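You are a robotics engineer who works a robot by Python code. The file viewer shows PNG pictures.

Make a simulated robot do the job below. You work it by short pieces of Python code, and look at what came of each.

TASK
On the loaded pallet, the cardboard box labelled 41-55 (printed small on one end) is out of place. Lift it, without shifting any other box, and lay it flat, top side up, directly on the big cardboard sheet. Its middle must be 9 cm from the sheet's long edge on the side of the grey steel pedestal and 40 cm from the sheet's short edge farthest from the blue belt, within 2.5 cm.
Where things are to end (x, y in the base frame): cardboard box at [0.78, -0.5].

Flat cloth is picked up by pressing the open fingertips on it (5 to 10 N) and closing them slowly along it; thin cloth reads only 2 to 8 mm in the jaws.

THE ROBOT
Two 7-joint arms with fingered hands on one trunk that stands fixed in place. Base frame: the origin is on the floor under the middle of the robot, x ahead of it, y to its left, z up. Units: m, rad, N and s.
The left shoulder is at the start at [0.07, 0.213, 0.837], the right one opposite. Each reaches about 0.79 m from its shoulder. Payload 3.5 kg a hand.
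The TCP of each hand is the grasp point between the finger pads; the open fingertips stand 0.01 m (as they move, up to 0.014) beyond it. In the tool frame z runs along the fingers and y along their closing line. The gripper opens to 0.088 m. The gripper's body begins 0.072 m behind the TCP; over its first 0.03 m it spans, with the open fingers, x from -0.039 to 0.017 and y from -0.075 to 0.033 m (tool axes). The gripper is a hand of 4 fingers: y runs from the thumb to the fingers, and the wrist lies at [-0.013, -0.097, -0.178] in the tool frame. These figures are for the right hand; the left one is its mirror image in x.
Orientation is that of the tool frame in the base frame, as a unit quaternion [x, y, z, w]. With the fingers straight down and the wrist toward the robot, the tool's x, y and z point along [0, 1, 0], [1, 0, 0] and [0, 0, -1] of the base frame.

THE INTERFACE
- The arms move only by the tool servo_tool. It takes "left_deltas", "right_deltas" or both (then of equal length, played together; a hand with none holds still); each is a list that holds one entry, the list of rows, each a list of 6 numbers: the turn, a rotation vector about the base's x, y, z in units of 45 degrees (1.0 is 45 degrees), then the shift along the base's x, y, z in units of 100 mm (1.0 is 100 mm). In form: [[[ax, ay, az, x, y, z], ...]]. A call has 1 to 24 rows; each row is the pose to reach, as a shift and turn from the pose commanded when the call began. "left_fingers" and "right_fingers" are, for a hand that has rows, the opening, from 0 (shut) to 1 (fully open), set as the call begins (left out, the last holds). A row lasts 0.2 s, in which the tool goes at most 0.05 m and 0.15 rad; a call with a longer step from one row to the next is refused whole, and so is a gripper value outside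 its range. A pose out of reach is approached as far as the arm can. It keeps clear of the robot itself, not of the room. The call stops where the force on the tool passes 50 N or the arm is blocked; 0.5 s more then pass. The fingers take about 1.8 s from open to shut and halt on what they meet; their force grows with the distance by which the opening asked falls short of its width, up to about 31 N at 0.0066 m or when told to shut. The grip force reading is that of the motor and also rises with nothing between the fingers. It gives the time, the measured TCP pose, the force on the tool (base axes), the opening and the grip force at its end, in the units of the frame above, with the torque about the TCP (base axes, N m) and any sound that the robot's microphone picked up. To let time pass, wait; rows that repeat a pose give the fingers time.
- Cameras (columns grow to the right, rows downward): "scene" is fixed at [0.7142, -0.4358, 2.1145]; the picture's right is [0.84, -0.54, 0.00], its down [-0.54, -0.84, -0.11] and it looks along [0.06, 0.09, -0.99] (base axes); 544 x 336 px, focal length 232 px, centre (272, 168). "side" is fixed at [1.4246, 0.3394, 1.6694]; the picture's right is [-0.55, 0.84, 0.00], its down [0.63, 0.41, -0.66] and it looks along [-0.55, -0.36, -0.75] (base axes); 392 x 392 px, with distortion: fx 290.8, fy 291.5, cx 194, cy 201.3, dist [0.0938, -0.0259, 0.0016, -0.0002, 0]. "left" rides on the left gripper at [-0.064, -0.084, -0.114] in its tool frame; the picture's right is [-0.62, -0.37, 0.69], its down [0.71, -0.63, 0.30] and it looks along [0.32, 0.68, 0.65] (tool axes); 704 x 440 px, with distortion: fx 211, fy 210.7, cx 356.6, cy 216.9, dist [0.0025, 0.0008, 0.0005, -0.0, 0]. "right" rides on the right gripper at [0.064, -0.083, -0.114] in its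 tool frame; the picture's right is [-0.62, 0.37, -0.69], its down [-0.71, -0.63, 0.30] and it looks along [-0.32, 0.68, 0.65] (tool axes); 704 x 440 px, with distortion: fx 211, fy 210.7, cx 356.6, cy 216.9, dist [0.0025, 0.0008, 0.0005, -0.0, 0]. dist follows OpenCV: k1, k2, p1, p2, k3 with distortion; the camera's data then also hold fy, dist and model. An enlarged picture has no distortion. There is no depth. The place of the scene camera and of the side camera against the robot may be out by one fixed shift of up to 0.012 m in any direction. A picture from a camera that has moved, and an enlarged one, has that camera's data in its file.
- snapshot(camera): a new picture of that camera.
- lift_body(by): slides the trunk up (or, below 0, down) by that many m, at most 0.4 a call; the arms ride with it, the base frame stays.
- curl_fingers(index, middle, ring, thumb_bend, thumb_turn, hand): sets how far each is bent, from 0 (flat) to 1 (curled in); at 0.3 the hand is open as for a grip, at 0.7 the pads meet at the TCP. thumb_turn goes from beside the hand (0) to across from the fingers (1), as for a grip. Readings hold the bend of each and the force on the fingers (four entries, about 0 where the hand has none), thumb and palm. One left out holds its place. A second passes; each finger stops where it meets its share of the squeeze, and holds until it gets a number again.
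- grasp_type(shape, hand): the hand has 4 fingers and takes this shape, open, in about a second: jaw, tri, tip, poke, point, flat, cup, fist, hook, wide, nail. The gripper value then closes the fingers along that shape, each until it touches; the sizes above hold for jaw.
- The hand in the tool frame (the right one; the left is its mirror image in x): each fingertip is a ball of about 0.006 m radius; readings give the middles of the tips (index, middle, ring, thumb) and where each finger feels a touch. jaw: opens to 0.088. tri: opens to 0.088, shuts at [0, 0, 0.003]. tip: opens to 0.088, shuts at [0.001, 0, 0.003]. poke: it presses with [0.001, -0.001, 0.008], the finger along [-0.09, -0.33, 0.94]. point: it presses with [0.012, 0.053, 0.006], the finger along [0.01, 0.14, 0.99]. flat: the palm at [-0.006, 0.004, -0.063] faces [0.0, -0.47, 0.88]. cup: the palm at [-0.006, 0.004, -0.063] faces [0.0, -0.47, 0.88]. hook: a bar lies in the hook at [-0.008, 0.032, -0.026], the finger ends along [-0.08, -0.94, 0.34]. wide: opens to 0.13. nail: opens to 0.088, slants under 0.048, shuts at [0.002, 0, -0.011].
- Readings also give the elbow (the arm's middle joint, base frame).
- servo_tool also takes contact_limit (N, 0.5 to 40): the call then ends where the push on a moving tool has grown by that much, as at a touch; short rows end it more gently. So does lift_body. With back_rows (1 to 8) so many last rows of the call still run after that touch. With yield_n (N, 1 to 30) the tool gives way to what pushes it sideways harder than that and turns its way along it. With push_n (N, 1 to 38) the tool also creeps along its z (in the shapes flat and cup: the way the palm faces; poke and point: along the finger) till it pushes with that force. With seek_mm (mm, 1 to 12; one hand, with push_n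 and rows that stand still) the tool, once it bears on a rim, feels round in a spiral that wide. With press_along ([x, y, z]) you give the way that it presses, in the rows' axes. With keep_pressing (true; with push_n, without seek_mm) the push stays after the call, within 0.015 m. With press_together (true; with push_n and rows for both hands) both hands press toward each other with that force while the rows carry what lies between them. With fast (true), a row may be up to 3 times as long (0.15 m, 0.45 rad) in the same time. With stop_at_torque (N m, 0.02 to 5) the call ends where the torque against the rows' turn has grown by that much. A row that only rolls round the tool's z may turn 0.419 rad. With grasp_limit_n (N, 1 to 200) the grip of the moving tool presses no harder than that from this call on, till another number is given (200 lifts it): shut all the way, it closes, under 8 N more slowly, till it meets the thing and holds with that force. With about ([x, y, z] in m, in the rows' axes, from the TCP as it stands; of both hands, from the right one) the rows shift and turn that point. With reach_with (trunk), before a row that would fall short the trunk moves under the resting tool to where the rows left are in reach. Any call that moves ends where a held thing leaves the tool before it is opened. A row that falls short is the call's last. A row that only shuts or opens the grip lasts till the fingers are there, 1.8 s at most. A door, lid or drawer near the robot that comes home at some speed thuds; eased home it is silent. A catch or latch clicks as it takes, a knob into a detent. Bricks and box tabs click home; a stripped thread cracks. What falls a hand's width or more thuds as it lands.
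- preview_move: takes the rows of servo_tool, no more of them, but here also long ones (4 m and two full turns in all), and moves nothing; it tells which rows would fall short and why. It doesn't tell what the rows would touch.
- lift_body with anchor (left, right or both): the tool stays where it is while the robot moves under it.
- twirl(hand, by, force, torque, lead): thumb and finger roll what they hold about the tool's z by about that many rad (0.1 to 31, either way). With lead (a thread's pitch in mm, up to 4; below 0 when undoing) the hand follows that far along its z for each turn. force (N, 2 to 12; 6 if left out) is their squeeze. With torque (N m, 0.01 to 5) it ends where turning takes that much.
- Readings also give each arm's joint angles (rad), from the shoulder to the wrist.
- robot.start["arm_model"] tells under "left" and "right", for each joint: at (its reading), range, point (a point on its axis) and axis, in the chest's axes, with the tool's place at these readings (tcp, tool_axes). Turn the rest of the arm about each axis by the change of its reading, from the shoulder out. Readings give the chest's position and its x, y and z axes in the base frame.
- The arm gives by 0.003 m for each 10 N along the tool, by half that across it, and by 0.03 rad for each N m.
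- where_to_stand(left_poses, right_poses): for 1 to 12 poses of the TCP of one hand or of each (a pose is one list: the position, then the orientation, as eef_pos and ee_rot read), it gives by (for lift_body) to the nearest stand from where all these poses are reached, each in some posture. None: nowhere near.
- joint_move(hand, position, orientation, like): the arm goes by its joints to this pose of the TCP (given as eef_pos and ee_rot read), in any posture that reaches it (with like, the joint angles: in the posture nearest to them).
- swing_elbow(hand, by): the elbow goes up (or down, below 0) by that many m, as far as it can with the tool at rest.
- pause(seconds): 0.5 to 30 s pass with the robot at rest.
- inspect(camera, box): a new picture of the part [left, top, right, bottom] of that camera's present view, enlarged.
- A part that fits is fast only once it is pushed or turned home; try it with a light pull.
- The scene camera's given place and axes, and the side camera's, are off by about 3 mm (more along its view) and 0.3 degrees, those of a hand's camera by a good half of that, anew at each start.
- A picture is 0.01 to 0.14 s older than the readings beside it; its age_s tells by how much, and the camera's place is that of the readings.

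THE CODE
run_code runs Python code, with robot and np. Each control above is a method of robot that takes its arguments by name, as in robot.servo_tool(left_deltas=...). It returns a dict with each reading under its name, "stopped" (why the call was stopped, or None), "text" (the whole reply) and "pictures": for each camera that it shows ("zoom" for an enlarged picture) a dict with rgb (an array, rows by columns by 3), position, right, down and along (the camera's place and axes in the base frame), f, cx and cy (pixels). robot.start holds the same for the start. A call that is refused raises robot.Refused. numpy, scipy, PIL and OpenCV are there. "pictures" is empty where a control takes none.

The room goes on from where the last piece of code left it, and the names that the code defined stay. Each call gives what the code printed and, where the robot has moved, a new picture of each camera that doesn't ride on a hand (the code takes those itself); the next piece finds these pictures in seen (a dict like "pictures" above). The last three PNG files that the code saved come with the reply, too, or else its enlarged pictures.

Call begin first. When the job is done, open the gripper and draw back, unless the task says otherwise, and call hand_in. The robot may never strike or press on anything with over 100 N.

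Request:
begin()

```text
The code runs in /workdir/runs/start0.
time: 0.0
left_eef_pos: [0.4041, 0.3216, 0.8897]
left_ee_rot: [0.707, 0.707, -0.001, 0.0]
left_wrist_force: [0.1, -0.6, 0.1]
left_ft_torque: [-0.02, -0.01, 0.02]
left_opening: 0.0875
left_grip_force: 0.0
left_shape: jaw
left_bend: [0.3, 0.3, 0.3, 0.3, 0.97]
left_finger forces: [0.0, 0.0, 0.1, 0.0, 0.1, 0.0]
left_fingertips: [[-0.0044, 0.0491, 0.0019], [0.0088, 0.0499, 0.0034], [0.0228, 0.0498, -0.001], [0.0004, -0.0509, 0.0013]]
left_joint angles: [2.929, -0.363, -1.098, 2.007, -1.114, -0.517, -0.035]
left_elbow: [0.1421, 0.1329, 1.1125]
right_eef_pos: [0.3899, -0.4289, 0.9396]
right_ee_rot: [0.708, 0.707, 0.001, 0.0]
right_wrist_force: [0.7, 0.5, 0.1]
right_ft_torque: [-0.04, 0.02, 0.01]
right_opening: 0.0877
right_grip_force: 0.1
right_shape: jaw
right_bend: [0.3, 0.3, 0.3, 0.3, 0.97]
right_finger forces: [0.0, 0.0, 0.0, 0.1, 0.0, 0.1]
right_fingertips: [[0.0051, 0.049, 0.0021], [-0.0092, 0.0495, 0.0041], [-0.0231, 0.0493, -0.0003], [-0.0001, -0.0501, 0.0009]]
right_joint angles: [2.962, -0.023, -1.187, 1.621, -1.164, -0.724, -0.033]
right_elbow: [0.1334, -0.2341, 1.1279]
trunk travel left (down, up): [-0.4, 0.44]
chest position: [0.0027, -0.0004, 0.837]
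chest axes: [[1.0, 0.0, -0.0018], [0.0, 1.0, 0.0006], [0.0018, -0.0006, 1.0]]
at 0 s; pictures: scene, side
```

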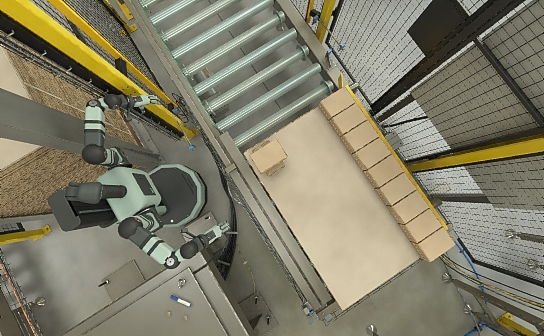

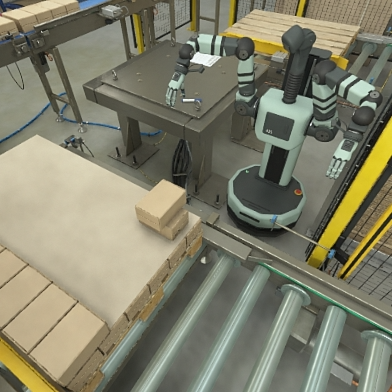

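```python
import numpy as np
from PIL import Image
print(robot.start.keys())
for k,v in robot.start['pictures'].items():
    print(k,{a:b for a,b in v.items() if a!='rgb'})
print(robot.start['arm_model'])
r=robot.inspect(camera='side',box=[120,165,210,255])
print(r['text'])
Image.fromarray(r['pictures']['zoom']['rgb']).save('a.png')
z1=r['pictures']['zoom']
print({a:b for a,b in z1.items() if a!='rgb'}, z1['rgb'].shape)
r=robot.inspect(camera='scene',box=[230,120,310,200])
z2=r['pictures']['zoom']
Image.fromarray(z2['rgb']).save('b.png')
print({a:b for a,b in z2.items() if a!='rgb'}, z2['rgb'].shape)
r=robot.inspect(camera='scene',box=[200,60,480,336])
z3=r['pictures']['zoom']
Image.fromarray(z3['rgb']).save('c.png')
print({a:b for a,b in z3.items() if a!='rgb'}, z3['rgb'].shape)
```

```text
dict_keys(['stopped', 'text', 'time', 'left_eef_pos', 'left_ee_rot', 'left_wrist_force', 'left_ft_torque', 'left_opening', 'left_grip_force', 'left_shape', 'left_bend', 'left_finger forces', 'left_fingertips', 'left_joint angles', 'left_elbow', 'right_eef_pos', 'right_ee_rot', 'right_wrist_force', 'right_ft_torque', 'right_opening', 'right_grip_force', 'right_shape', 'right_bend', 'right_finger forces', 'right_fingertips', 'right_joint angles', 'right_elbow', 'trunk travel left (down, up)', 'chest position', 'chest axes', 'pictures', 'arm_model'])
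scene {'position': array([ 0.7142, -0.4358,  2.1145]), 'right': array([ 0.8428, -0.5382,  0.    ]), 'down': array([-0.5351, -0.838 , -0.1071]), 'along': array([ 0.0576,  0.0902, -0.9943]), 'f': 231.7, 'cx': 272.0, 'cy': 168.0, 'age_s': 0.105}
right {'position': array([ 0.305 , -0.3648,  1.0556]), 'right': array([ 0.3688, -0.6204,  0.6921]), 'down': array([-0.6311, -0.7138, -0.3035]), 'along': array([ 0.6824, -0.3248, -0.6549]), 'f': 211.0, 'cx': 356.6, 'cy': 216.9, 'fy': 210.7, 'dist': array([ 0.0025,  0.0008,  0.0005, -0.    ,  0.    ]), 'model': 'radial', 'age_s': 0.125}
left {'position': array([0.3208, 0.2573, 1.0035]), 'right': array([-0.3699, -0.6195, -0.6924]), 'down': array([-0.6299,  0.715 , -0.3032]), 'along': array([ 0.6829,  0.324 , -0.6547]), 'f': 211.0, 'cx': 356.6, 'cy': 216.9, 'fy': 210.7, 'dist': array([ 0.0025,  0.0008,  0.0005, -0.    ,  0.    ]), 'model': 'radial', 'age_s': 0.098}
side {'position': array([1.4246, 0.3394, 1.6694]), 'right': array([-0.548 ,  0.8365,  0.    ]), 'down': array([ 0.6261,  0.4102, -0.6631]), 'along': array([-0.5547, -0.3634, -0.7485]), 'f': 290.8, 'cx': 194.0, 'cy': 201.3, 'fy': 291.5, 'dist': array([ 0.0938, -0.0259,  0.0016, -0.0002,  0.    ]), 'model': 'radial', 'age_s': 0.118}
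{'left': {'at': [2.92796, -0.3632, -1.09781, 2.008, -1.11352, -0.51609, -0.03526], 'range': [[-1.15192, 2.96706], [-0.40143, 2.56563], [-2.56563, 2.56563], [0.03491, 2.51327], [-1.46608, 1.46608], [-2.00713, 2.00713], [-3.00197, 3.00197]], 'point': [[0.0685, 0.1459, 0.0002], [0.0685, 0.2134, 0.0002], [0.0859, 0.182, 0.0811], [0.1413, 0.1327, 0.2761], [0.237, 0.334, 0.2596], [0.3034, 0.3352, 0.231], [0.3366, 0.3352, 0.1872]], 'axis': [[0.0, -1.0, 0.0006], [-0.9777, 0.0001, 0.2102], [-0.1965, 0.3548, -0.9141], [-0.8363, 0.426, 0.3451], [0.3947, 0.0309, 0.9183], [0.0278, -0.9994, 0.0217], [-0.6039, 0.0005, 0.797]], 'slides': [False, False, False, False, False, False, False], 'tcp': [0.4008, 0.3225, 0.0535], 'tool_axes': [[0.0003, 1.0, -0.0004], [1.0, -0.0003, 0.0026], [0.0026, -0.0004, -1.0]]}, 'right': {'at': [2.96182, -0.02217, -1.18752, 1.62071, -1.16448, -0.72431, -0.03264], 'range': [[-1.15192, 2.96706], [-0.40143, 2.56563], [-2.56563, 2.56563], [0.03491, 2.51327], [-1.46608, 1.46608], [-2.00713, 2.00713], [-3.00197, 3.00197]], 'point': [[0.0685, -0.1449, 0.0004], [0.0685, -0.2124, 0.0004], [0.0841, -0.2104, 0.0875], [0.1314, -0.2326, 0.2894], [0.2174, -0.4387, 0.2968], [0.2883, -0.4404, 0.2827], [0.3216, -0.4405, 0.2389]], 'axis': [[0.0, -1.0, 0.0006], [0.9842, -0.0001, -0.177], [0.177, 0.0226, 0.984], [0.9113, 0.3738, -0.1725], [-0.1953, 0.0236, -0.9805], [-0.0272, -0.9995, -0.0187], [0.6049, -0.0016, -0.7963]], 'slides': [False, False, False, False, False, False, False], 'tcp': [0.3859, -0.4281, 0.1052], 'tool_axes': [[0.0012, 1.0, -0.0011], [1.0, -0.0011, 0.0038], [0.0038, -0.0011, -1.0]]}}
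4.38 times; it has an f, cx and cy of its own
{'position': array([1.4246, 0.3394, 1.6694]), 'right': array([-0.548 ,  0.8365,  0.    ]), 'down': array([ 0.6261,  0.4102, -0.6631]), 'along': array([-0.5547, -0.3634, -0.7485]), 'f': 1273.1, 'cx': 321.8, 'cy': 158.2, 'age_s': 0.118} (392, 392, 3)
{'position': array([ 0.7142, -0.4358,  2.1145]), 'right': array([ 0.8428, -0.5382,  0.    ]), 'down': array([-0.5351, -0.838 , -0.1071]), 'along': array([ 0.0576,  0.0902, -0.9943]), 'f': 973.0, 'cx': 280.4, 'cy': 201.6, 'age_s': 0.105} (336, 544, 3)
{'position': array([ 0.7142, -0.4358,  2.1145]), 'right': array([ 0.8428, -0.5382,  0.    ]), 'down': array([-0.5351, -0.838 , -0.1071]), 'along': array([ 0.0576,  0.0902, -0.9943]), 'f': 282.0, 'cx': 212.9, 'cy': 131.5, 'age_s': 0.105} (336, 544, 3)
at 0 s; pictures: a.png, b.png, c.png
```

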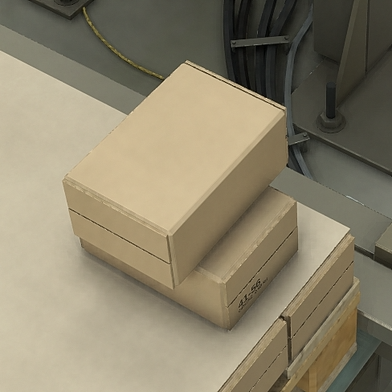

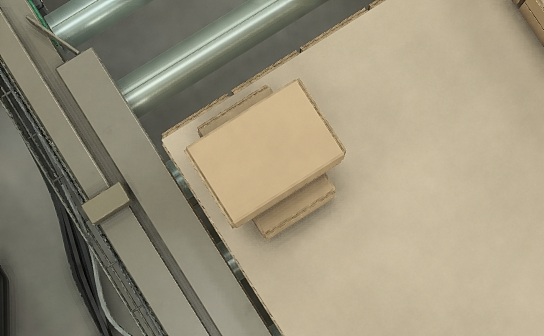

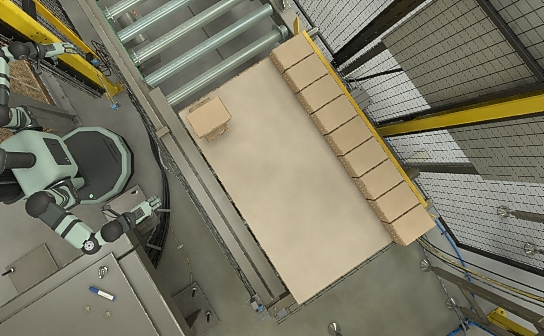

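```python
import cv2
from scipy.spatial.transform import Rotation as Rot
def up(p,name,s=2):
    im=Image.fromarray(p['rgb']); im=im.resize((im.width*s,im.height*s),Image.LANCZOS); im.save(name)
r=robot.inspect(camera='side',box=[165,215,195,245]); up(r['pictures']['zoom'],'a.png')
r=robot.snapshot(camera='left'); L0=r['pictures']['left']; up(L0,'b.png')
r=robot.snapshot(camera='right'); R0=r['pictures']['right']; up(R0,'c.png')
def ray(p,u,v):
    if 'dist' in p:
        K=np.array([[p['f'],0,p['cx']],[0,p.get('fy',p['f']),p['cy']],[0,0,1]])
        x,y=cv2.undistortPoints(np.array([[[u,v]]],float),K,np.array(p['dist']))[0,0]
    else:
        x=(u-p['cx'])/p['f']; y=(v-p['cy'])/p['f']
    d=p['along']+x*p['right']+y*p['down']
    return np.array(p['position']),d/np.linalg.norm(d)
def onz(p,u,v,z):
    o,d=ray(p,u,v); return o+d*(z-o[2])/d[2]
def tri(obs):
    A=np.zeros((3,3));b=np.zeros(3);rs=[ray(*o) for o in obs]
    for o,d in rs:
        M=np.eye(3)-np.outer(d,d);A+=M;b+=M@o
    X=np.linalg.solve(A,b)
    return X,[float(np.linalg.norm(np.cross(X-o,d))) for o,d in rs]
def proj(p,X):
    d=np.array(X)-p['position']; x=d@p['right']/(d@p['along']); y=d@p['down']/(d@p['along'])
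    if 'dist' in p:
        k1,k2,p1,p2,k3=p['dist']; r2=x*x+y*y; c=1+k1*r2+k2*r2*r2+k3*r2**3
        x,y=x*c+2*p1*x*y+p2*(r2+2*x*x), y*c+p1*(r2+2*y*y)+2*p2*x*y
    return np.array([p['cx']+p['f']*x,p['cy']+p.get('fy',p['f'])*y])
np.set_printoptions(precision=4,suppress=True)
# top box's top corners
for a,b in [((186,61),(232,224)),((286,109),(187,149)),((169,235),(299,80)),((63,179),(345,153))]:
    print(tri([(z1,*a),(z2,*b)]))
print('lower',tri([(z1,297,201),(z2,198,128)]),tri([(z1,224,283),(z2,268,87)]))
print('sheet corner',tri([(z1,350,229),(z2,163,137)]))
```

```text
(array([ 0.7151, -0.2988,  0.7541]), [0.005255141213495117, 0.005255141213495147])
(array([ 0.7175, -0.1738,  0.7559]), [0.006437287772981626, 0.0064372877729812865])
(array([ 0.9048, -0.1751,  0.7529]), [0.006264569092728219, 0.006264569092728235])
(array([ 0.9043, -0.3002,  0.7517]), [0.004300469394619224, 0.004300469394619062])
lower (array([ 0.7496, -0.1396,  0.6681]), [0.005573165583446097, 0.0055731655834461045]) (array([ 0.8722, -0.1427,  0.6656]), [0.005912434784744869, 0.005912434784745004])
sheet corner (array([ 0.6975, -0.1065,  0.5902]), [0.005101423196189761, 0.005101423196189672])
at 0 s; pictures: a.png, b.png, c.png
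```

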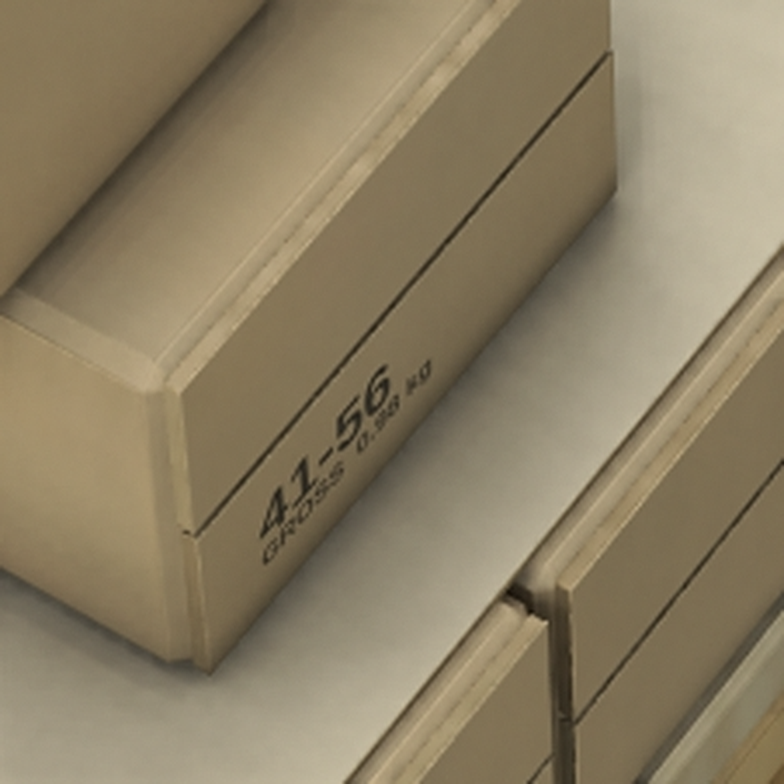

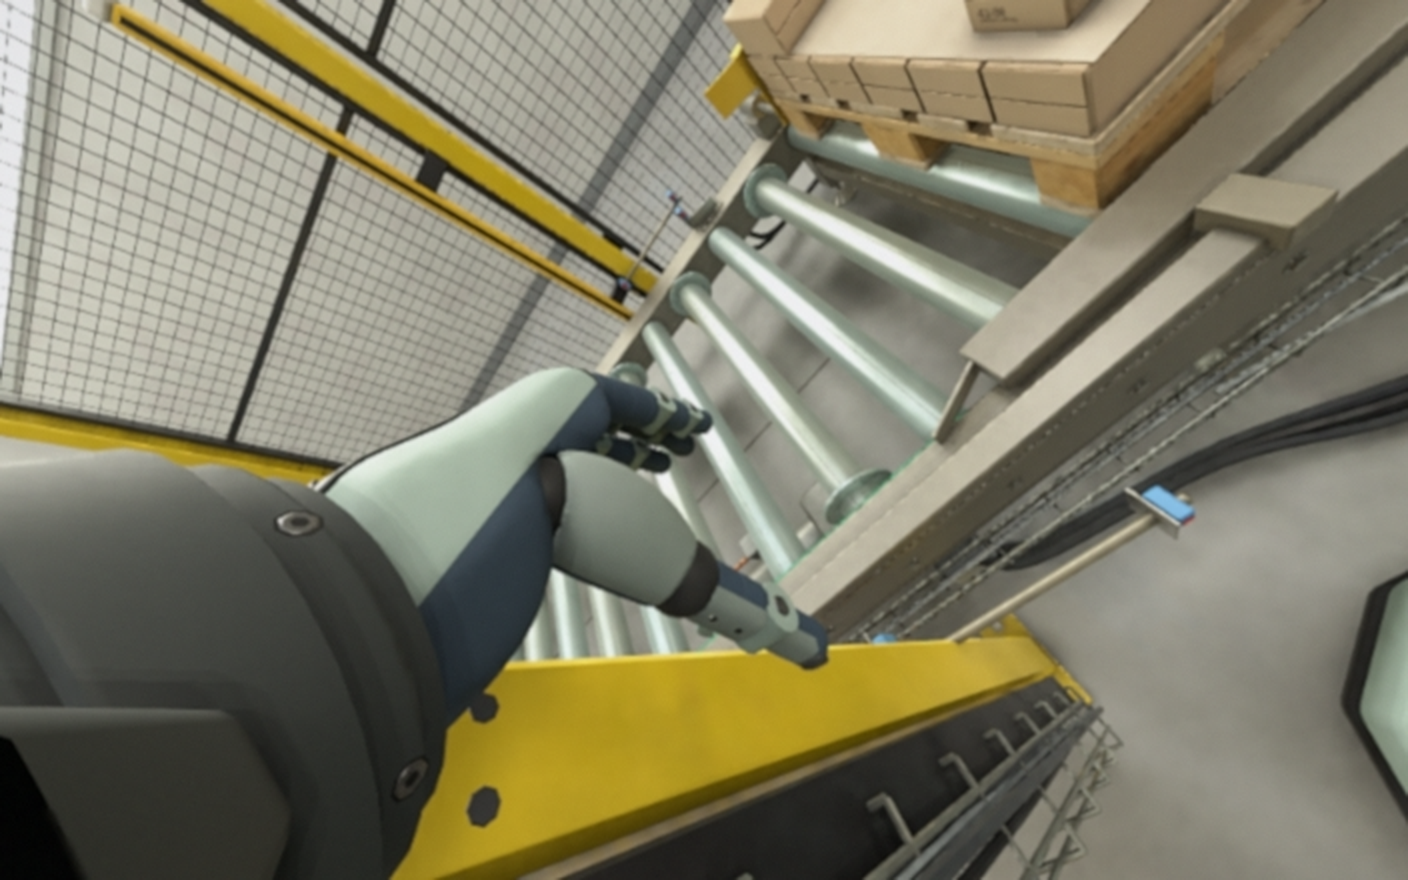

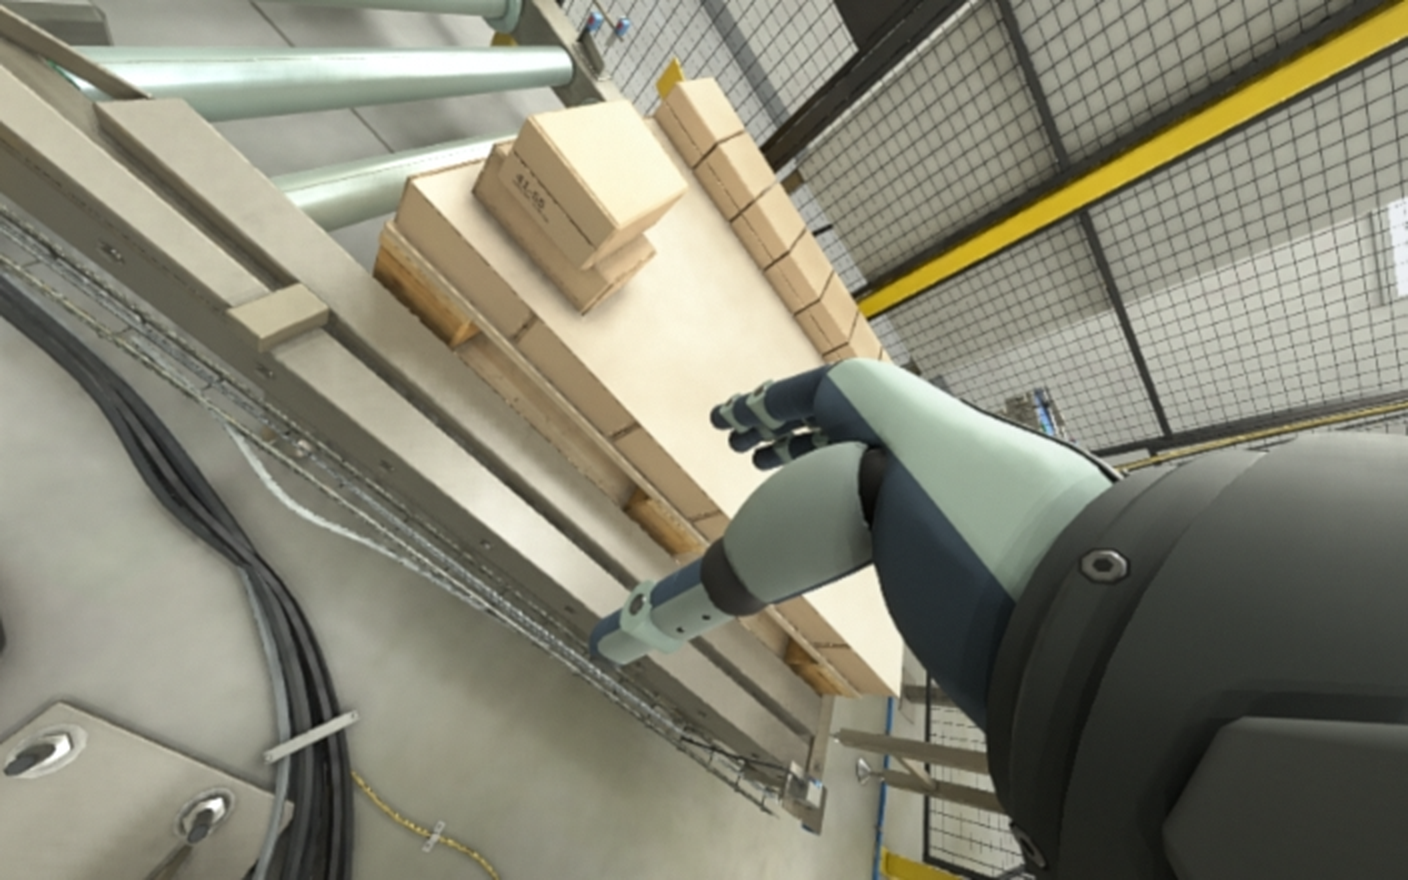

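```python
r=robot.inspect(camera='right',box=[225,40,355,170]); zr=r['pictures']['zoom']; up(zr,'a.png')
r=robot.inspect(camera='right',box=[245,75,290,120]); up(r['pictures']['zoom'],'b.png')
r=robot.inspect(camera='scene',box=[290,215,440,325]); z4=r['pictures']['zoom']; up(z4,'c.png')
print({a:b for a,b in zr.items() if a!='rgb'}, zr['rgb'].shape)
```

```text
{'position': array([ 0.305 , -0.3648,  1.0556]), 'right': array([ 0.3688, -0.6204,  0.6921]), 'down': array([-0.6311, -0.7138, -0.3035]), 'along': array([ 0.6824, -0.3248, -0.6549]), 'f': 716.3, 'cx': 577.8, 'cy': 600.9, 'age_s': 0.125} (442, 704, 3)
at 0 s; pictures: a.png, b.png, c.png
```

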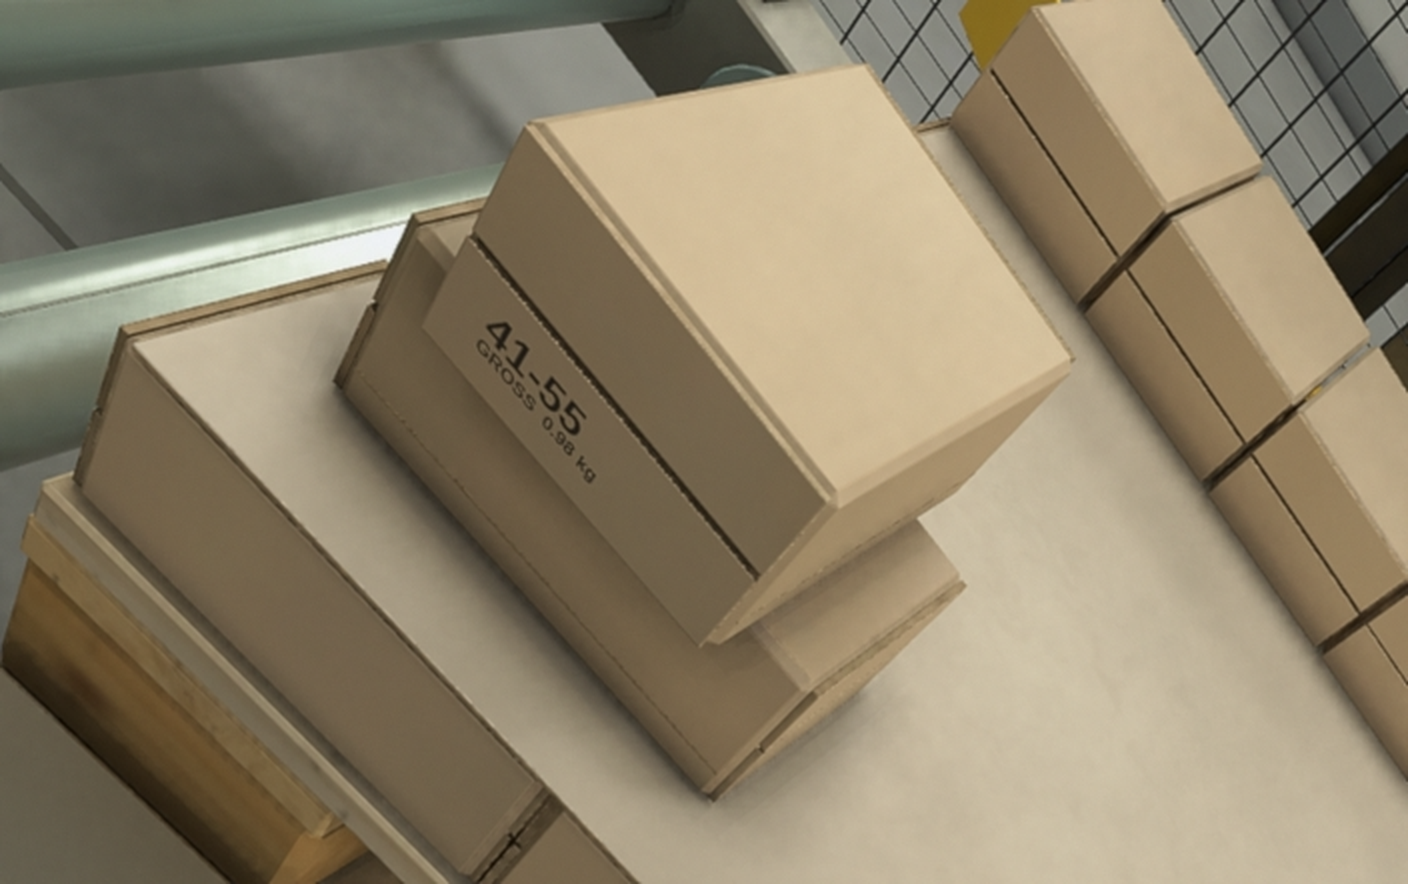

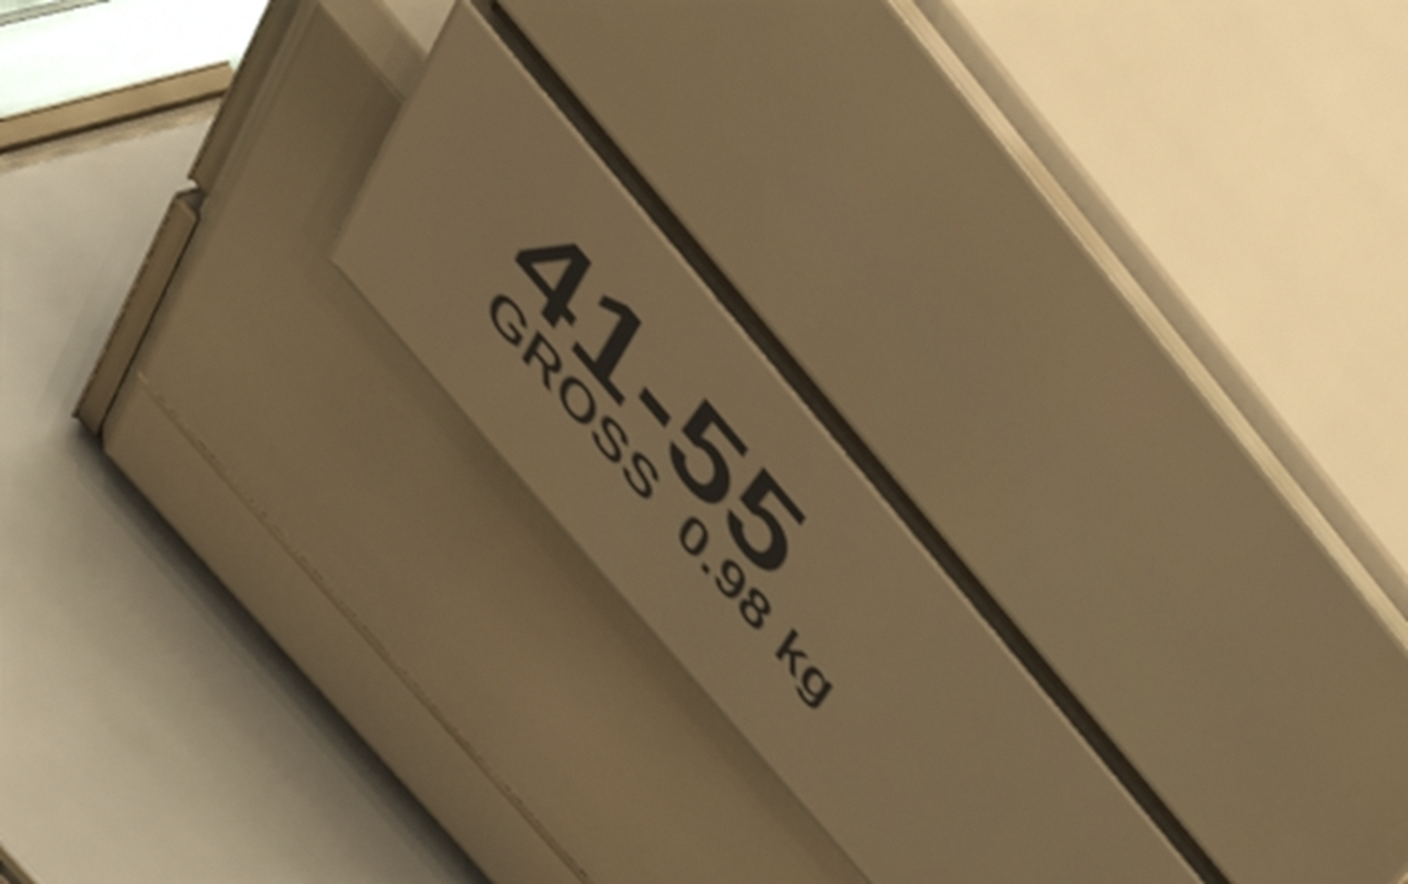

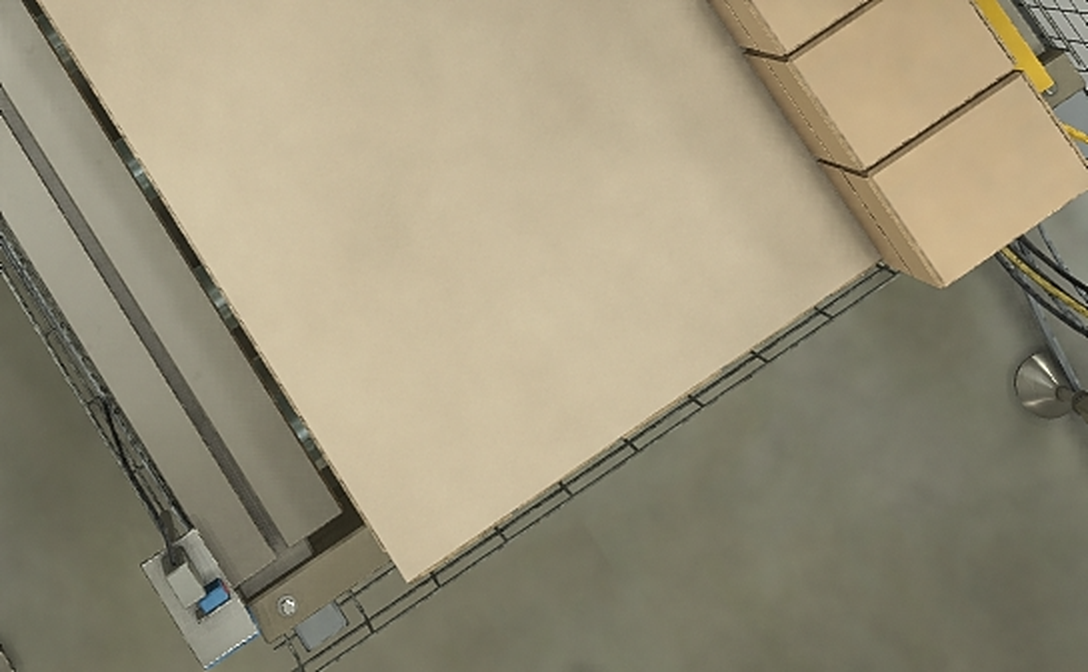

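```python
for n,a,b,c in [('NR',(186,61),(232,224),(836,503)),('NL',(286,109),(187,149),(530,123)),('FL',(169,235),(299,80),(866,65)),('FR',(63,179),(345,153),(1073,360))]:
    c=(c[0]/2,c[1]/2)
    print(n,tri([(z1,*a),(zr,*c)]),tri([(z2,*b),(zr,*c)]))
print('sheet',tri([(z1,350,229),(zr,134/2,346/2)]),tri([(z2,163,137),(zr,134/2,346/2)]))
print(onz(z4,409/2,582/2,0.59),onz(z4,880/2,262/2,0.59),onz(z4,40/2,0,0.59))
r=robot.grasp_type(shape='wide',hand='right'); print(r['text'])
r=robot.snapshot(camera='right'); up(r['pictures']['right'],'a.png')
```

```text
NR (array([ 0.714 , -0.2923,  0.7579]), [0.00036273887384530816, 0.00036273887384539]) (array([ 0.7182, -0.2969,  0.7546]), [0.005655876305548924, 0.005655876305548969])
NL (array([ 0.7134, -0.1677,  0.7575]), [0.001018135019363769, 0.001018135019363864]) (array([ 0.7197, -0.1712,  0.7529]), [0.007039071130335187, 0.007039071130335167])
FL (array([ 0.9025, -0.1677,  0.7573]), [0.0007289128459125668, 0.000728912845912628]) (array([ 0.9075, -0.1727,  0.7544]), [0.007135894693721128, 0.007135894693721097])
FR (array([ 0.9041, -0.291 ,  0.757 ]), [0.0021666777638856285, 0.0021666777638859242]) (array([ 0.9066, -0.296 ,  0.7542]), [0.007247901016679943, 0.007247901016679914])
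sheet (array([ 0.691 , -0.1029,  0.5878]), [0.0014976731542158054, 0.0014976731542157484]) (array([ 0.6987, -0.1025,  0.579 ]), [0.005731186195491334, 0.005731186195491108])
[ 0.6954 -1.2832  0.59  ] [ 1.2859 -1.2877  0.59  ] [ 0.6951 -0.5923  0.59  ]
time: 0.9
left_eef_pos: [0.4042, 0.3216, 0.8893]
left_ee_rot: [0.707, 0.707, 0.0, -0.001]
left_wrist_force: [-0.8, 0.7, 0.5]
left_ft_torque: [0.03, -0.01, 0.04]
left_opening: 0.0875
left_grip_force: 0.0
left_shape: jaw
left_bend: [0.3, 0.3, 0.3, 0.3, 0.97]
left_finger forces: [0.0, 0.1, 0.1, 0.0, 0.1, 0.0]
left_fingertips: [[-0.0044, 0.0491, 0.0019], [0.0088, 0.0499, 0.0034], [0.0228, 0.0498, -0.001], [0.0004, -0.0509, 0.0013]]
left_joint angles: [2.927, -0.363, -1.098, 2.009, -1.114, -0.517, -0.035]
left_elbow: [0.1448, 0.1331, 1.1114]
right_eef_pos: [0.39, -0.4289, 0.9398]
right_ee_rot: [0.708, 0.707, 0.001, 0.0]
right_wrist_force: [-0.4, 1.1, 0.2]
right_ft_torque: [-0.01, -0.03, -0.01]
right_opening: 0.127
right_grip_force: 0.1
right_shape: wide
right_bend: [0.15, 0.16, 0.14, 0.0, 1.0]
right_finger forces: [0.0, 0.1, 0.0, 0.1, 0.0, 0.0]
right_fingertips: [[0.0048, 0.069, -0.0093], [-0.0095, 0.0702, -0.0104], [-0.0231, 0.069, -0.0124], [0.0005, -0.0692, -0.0127]]
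right_joint angles: [2.962, -0.021, -1.187, 1.618, -1.164, -0.726, -0.03]
right_elbow: [0.1336, -0.2331, 1.1267]
trunk travel left (down, up): [-0.4, 0.44]
chest position: [0.0027, -0.0004, 0.837]
chest axes: [[1.0, 0.0, -0.0018], [0.0, 1.0, 0.0006], [0.0018, -0.0006, 1.0]]
at 1 s; pictures: scene, side, a.png
```

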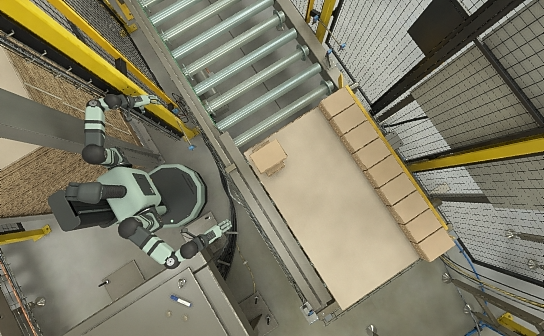

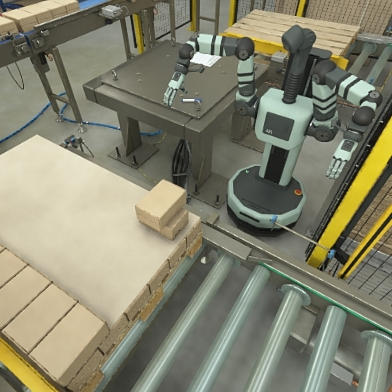

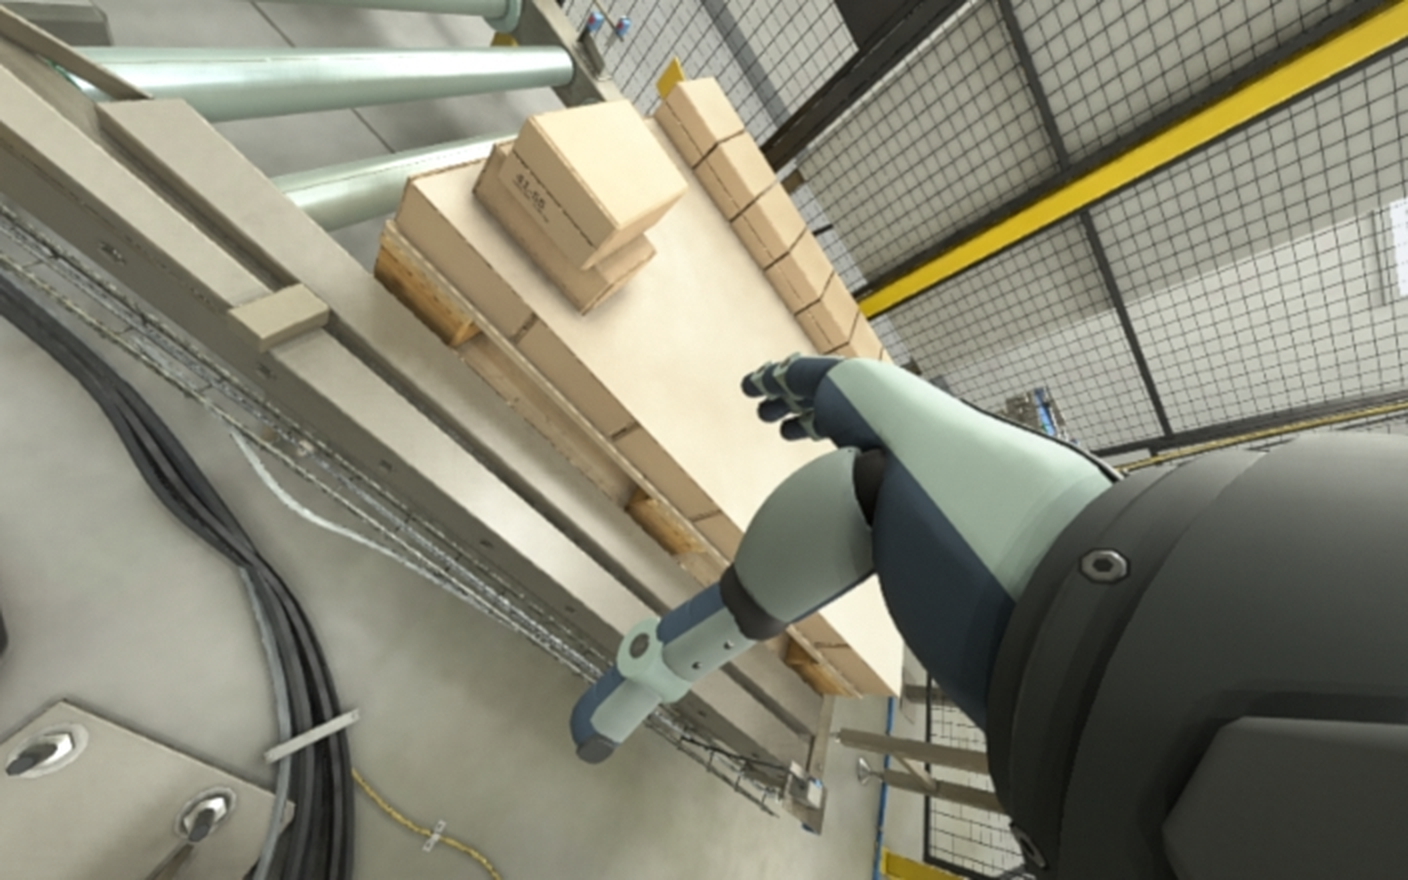

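```python
from scipy.optimize import least_squares
AM=robot.start['arm_model']['right']
def fk(q,dz=0):
    R=np.eye(3);t=np.zeros(3);pts=[]
    for i in range(7):
        a=np.array(AM['axis'][i]);a/=np.linalg.norm(a);p=np.array(AM['point'][i])
        pts.append(R@p+t)
        Ri=Rot.from_rotvec(a*(q[i]-AM['at'][i])).as_matrix()
        t=R@(p-Ri@p)+t;R=R@Ri
    c=np.array([0.0027,-0.0004,0.837+dz])
    return R@np.array(AM['tcp'])+t+c,R@np.array(AM['tool_axes']).T,np.array(pts)+c
rng=np.array(AM['range'])
def ik(p,Rm,dz,q0,w=0.01):
    def f(q):
        P,R,_=fk(q,dz)
        return np.r_[(P-p)*10,Rot.from_matrix(R@Rm.T).as_rotvec(),w*(q-q0)]
    s=least_squares(f,np.clip(q0,rng[:,0]+.06,rng[:,1]-.06),bounds=(rng[:,0]+.05,rng[:,1]-.05))
    return s.x,np.linalg.norm(s.fun[:6])
Rtop=np.array([[0,-1,0],[0,0,-1],[1,0,0]]).T  # thumb on top
Rbot=np.array([[0,1,0],[0,0,1],[1,0,0]]).T    # thumb below
rs=np.random.default_rng(0)
for nm,Rm in [('thumbtop',Rtop),('thumbbelow',Rbot)]:
  for p,dzs in [([0.735,-0.23,0.715],[0.1,0,-0.15]),([0.68,-0.5,0.63],[0,-0.1,-0.25])]:
    for dz in dzs:
        print(nm,p,dz)
        n=0
        for k in range(10):
            q,e=ik(np.array(p),Rm,dz,rs.uniform(rng[:,0],rng[:,1]),0.002)
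            if e<0.01 and n<3: print('   ',q.round(2),fk(q,dz)[2][3].round(2)); n+=1
r=robot.inspect(camera='side',box=[70,20,270,220]); z5=r['pictures']['zoom']; up(z5,'a.png',3)
r=robot.inspect(camera='scene',box=[120,150,330,336]); z6=r['pictures']['zoom']; up(z6,'b.png',3)
```

```text
thumbtop [0.735, -0.23, 0.715] 0.1
    [0.88 0.47 2.52 1.27 0.55 0.86 1.13] [ 0.29 -0.33  0.78]
    [ 1.96 -0.13 -0.22  1.31 -0.13  0.27 -2.95] [ 0.35 -0.18  1.02]
    [1.4  0.63 1.55 1.26 0.56 0.55 1.91] [ 0.32 -0.36  0.89]
thumbtop [0.735, -0.23, 0.715] 0
    [1.94 0.54 0.98 1.35 0.62 0.3  2.39] [ 0.32 -0.34  0.92]
    [2.08 0.42 0.67 1.38 0.46 0.21 2.6 ] [ 0.32 -0.32  0.95]
    [1.81 0.6  1.23 1.34 0.72 0.38 2.24] [ 0.33 -0.36  0.89]
thumbtop [0.735, -0.23, 0.715] -0.15
    [2.14 0.48 1.15 1.18 0.92 0.08 2.31] [ 0.31 -0.33  0.83]
    [1.65 0.46 2.25 1.03 1.29 0.71 1.77] [ 0.34 -0.32  0.73]
    [1.94 0.52 1.6  1.11 1.11 0.31 2.08] [ 0.32 -0.33  0.79]
thumbtop [0.68, -0.5, 0.63] 0
    [ 0.77  0.41 -2.52  1.04  0.83  0.99  0.12] [ 0.27 -0.35  0.66]
    [ 1.89  0.98  0.61  1.17  0.08 -0.08  2.04] [ 0.25 -0.45  0.87]
    [1.4  1.11 1.55 1.13 0.46 0.01 1.59] [ 0.23 -0.46  0.81]
thumbtop [0.68, -0.5, 0.63] -0.1
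    [1.16 1.01 2.52 1.07 1.01 0.32 1.22] [ 0.24 -0.45  0.69]
    [ 2.3   0.68 -0.11  1.24 -0.23 -0.17  2.52] [ 0.26 -0.4   0.87]
    [ 0.98  0.45 -2.52  1.05  1.05  1.2   0.32] [ 0.3  -0.36  0.61]
thumbtop [0.68, -0.5, 0.63] -0.25
    [ 2.55  0.65  0.    1.12  0.04 -0.5   2.47] [ 0.23 -0.39  0.77]
    [ 2.26  0.3  -0.98  0.88 -1.02 -0.14 -2.86] [ 0.29 -0.32  0.75]
    [ 1.38  0.41 -2.5   0.95  0.89  1.55  0.14] [ 0.33 -0.35  0.56]
thumbbelow [0.735, -0.23, 0.715] 0.1
    [ 1.1  -0.03 -0.13  0.24  0.55  1.32  0.57] [ 0.32 -0.21  0.78]
    [ 1.24  0.01 -0.04  0.51  0.28  1.48  0.3 ] [ 0.34 -0.22  0.81]
    [ 1.26  0.04 -0.03  0.55  0.03  1.51  0.08] [ 0.34 -0.23  0.82]
thumbbelow [0.735, -0.23, 0.715] 0
    [ 1.33  0.3   0.47  0.61 -1.29  1.   -1.34] [ 0.34 -0.29  0.74]
    [1.65 0.   0.02 1.03 0.51 1.6  0.49] [ 0.37 -0.21  0.83]
    [ 1.52  0.18 -0.03  0.8  -1.08  1.44 -0.94] [ 0.36 -0.27  0.79]
thumbbelow [0.735, -0.23, 0.715] -0.15
    [ 1.27  0.63  1.64  1.24 -0.98  0.32 -2.09] [ 0.32 -0.36  0.61]
    [ 1.77 -0.35 -0.57  1.14  1.23  1.02  1.6 ] [ 0.35 -0.13  0.72]
    [ 1.43  0.63  1.32  1.2  -1.08  0.47 -1.94] [ 0.32 -0.36  0.65]
thumbbelow [0.68, -0.5, 0.63] 0
thumbbelow [0.68, -0.5, 0.63] -0.1
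    [ 0.86  0.67  2.34  0.46 -0.89 -0.66 -1.68] [ 0.27 -0.38  0.59]
    [ 0.85  0.67  2.35  0.48 -0.87 -0.66 -1.7 ] [ 0.27 -0.38  0.59]
thumbbelow [0.68, -0.5, 0.63] -0.25
    [ 1.55  1.02  1.07  0.88 -1.06  0.13 -1.28] [ 0.25 -0.45  0.57]
    [ 1.96  0.36 -0.77  1.04 -0.67  1.46  0.17] [ 0.33 -0.34  0.67]
    [ 1.83  0.85  0.2   0.78 -1.22  0.63 -0.88] [ 0.27 -0.43  0.61]
at 1 s; pictures: a.png, b.png
```

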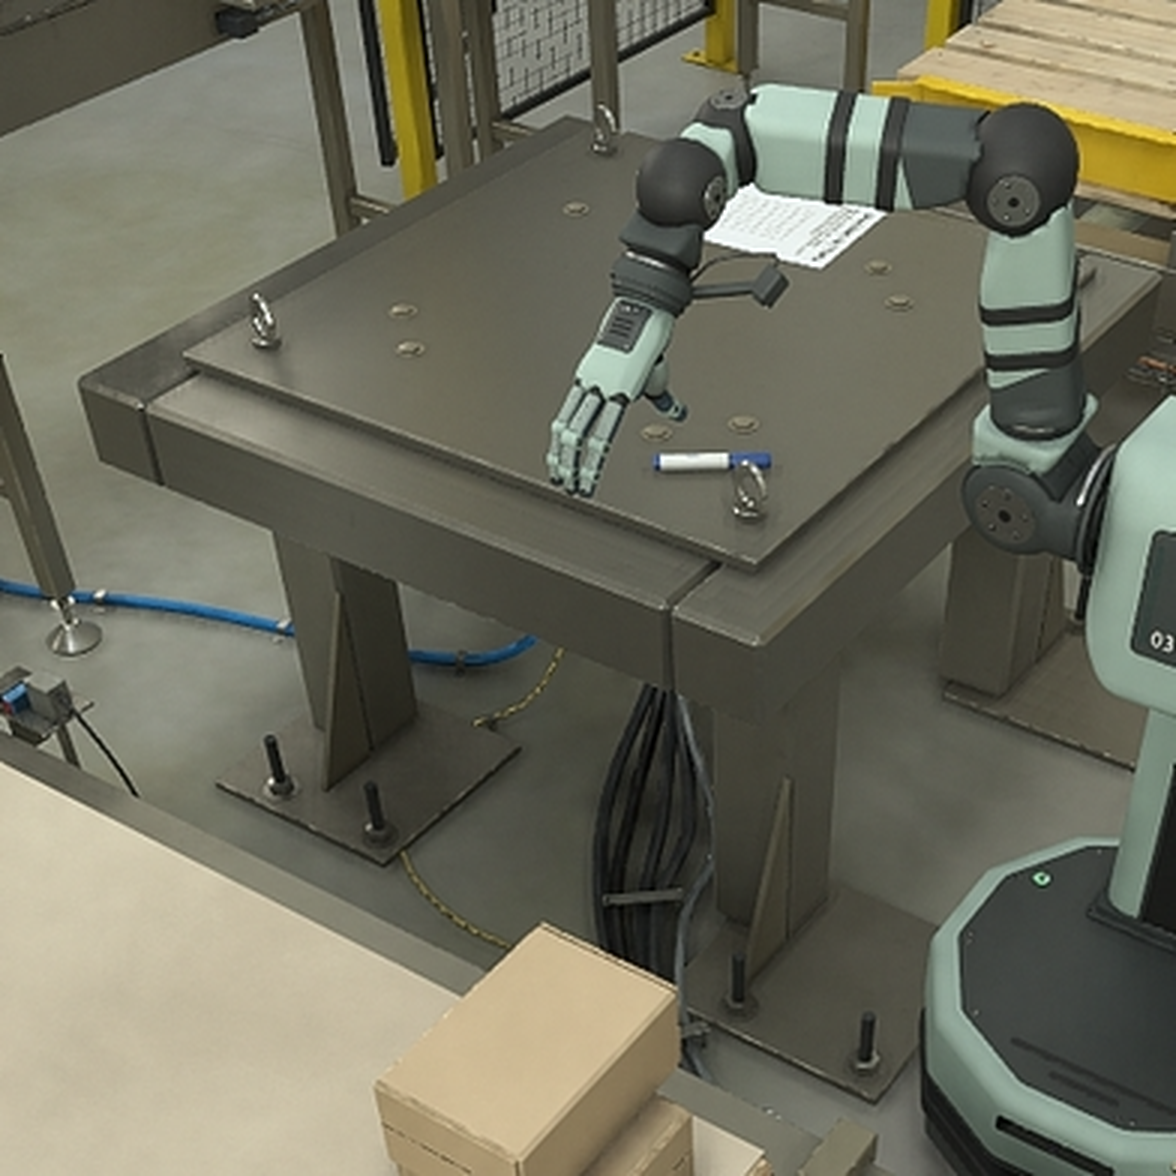

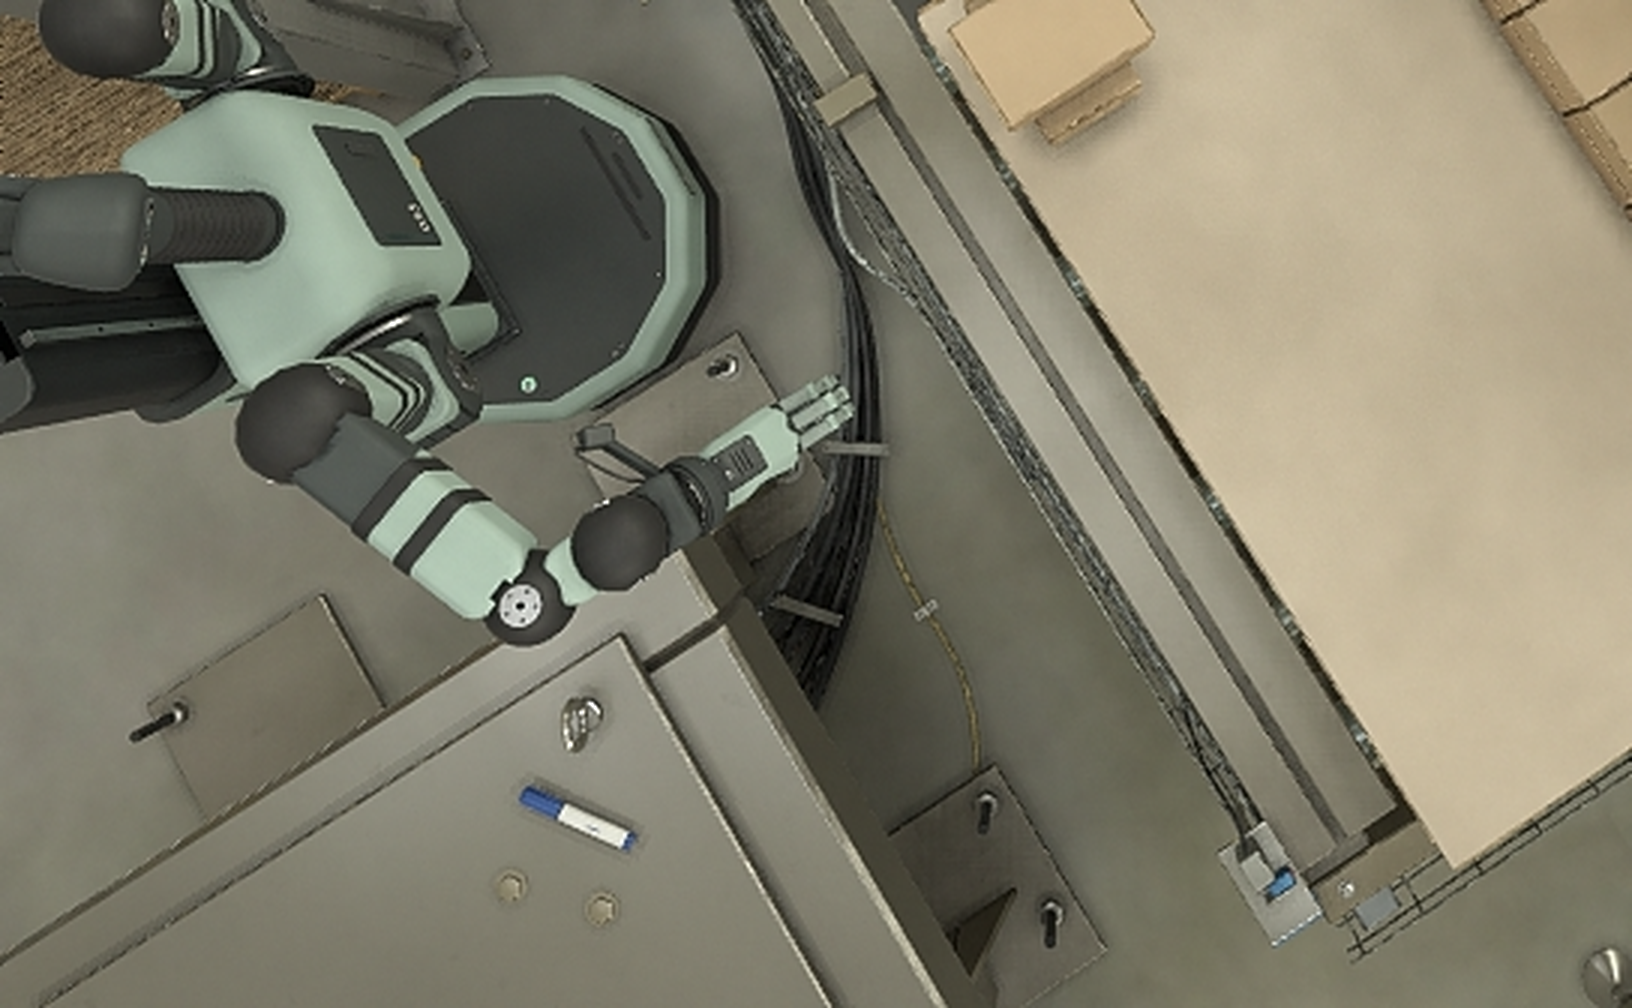

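```python
print('pedestal corner',tri([(z5,760/3,642/3),(z6,678/3,550/3)]),'plate',tri([(z5,758/3,562/3),(z6,622/3,635/3)]))
print('block',tri([(z5,835/3,1118/3),(z6,815/3,103/3)]))
r=robot.grasp_type(shape='jaw',hand='right')
Rside=np.array([[0,0,1],[0,-1,0],[1,0,0]]).T
q0=np.array(r['right_joint angles'])
for dz in [0]:
    q,e=ik(np.array([0.62,-0.33,0.95]),Rside,0,np.array([2.1,0.4,0.3,1.5,0.2,0.3,1.2]),0.003); print(q,e,fk(q)[2][3])
# check joint path
for s in np.linspace(0,1,7):
    P,R,pts=fk(q0+(q-q0)*s); print(P,pts[3],pts[5])
```

```text
pedestal corner (array([ 0.1118, -0.4917,  0.5771]), [0.012097482413220704, 0.01209748241322054]) plate (array([ 0.0278, -0.5414,  0.6139]), [0.0060420350931811575, 0.0060420350931813865])
block (array([ 0.5281, -0.1176,  0.4595]), [0.01083802642988065, 0.010838026429880626])
[2.6888 0.1453 0.2746 1.8507 1.0594 0.6001 2.0015] 2.242833918531304e-05 [ 0.224  -0.2477  1.0891]
[ 0.3887 -0.4289  0.9426] [ 0.1341 -0.2333  1.1264] [ 0.2911 -0.4411  1.1201]
[ 0.4781 -0.4239  0.9222] [ 0.153  -0.2381  1.1212] [ 0.3514 -0.4295  1.0806]
[ 0.5486 -0.4194  0.9032] [ 0.1706 -0.2415  1.1152] [ 0.3988 -0.4045  1.0393]
[ 0.5965 -0.4124  0.8911] [ 0.1867 -0.2438  1.1087] [ 0.4314 -0.3687  1.0007]
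[ 0.6223 -0.398   0.8926] [ 0.2009 -0.2453  1.102 ] [ 0.4488 -0.3256  0.9689]
[ 0.629  -0.3716  0.9121] [ 0.2133 -0.2464  1.0954] [ 0.4518 -0.2791  0.9471]
[ 0.62 -0.33  0.95] [ 0.224  -0.2477  1.0891] [ 0.4421 -0.2331  0.9374]
at 2 s; pictures: scene, side
```

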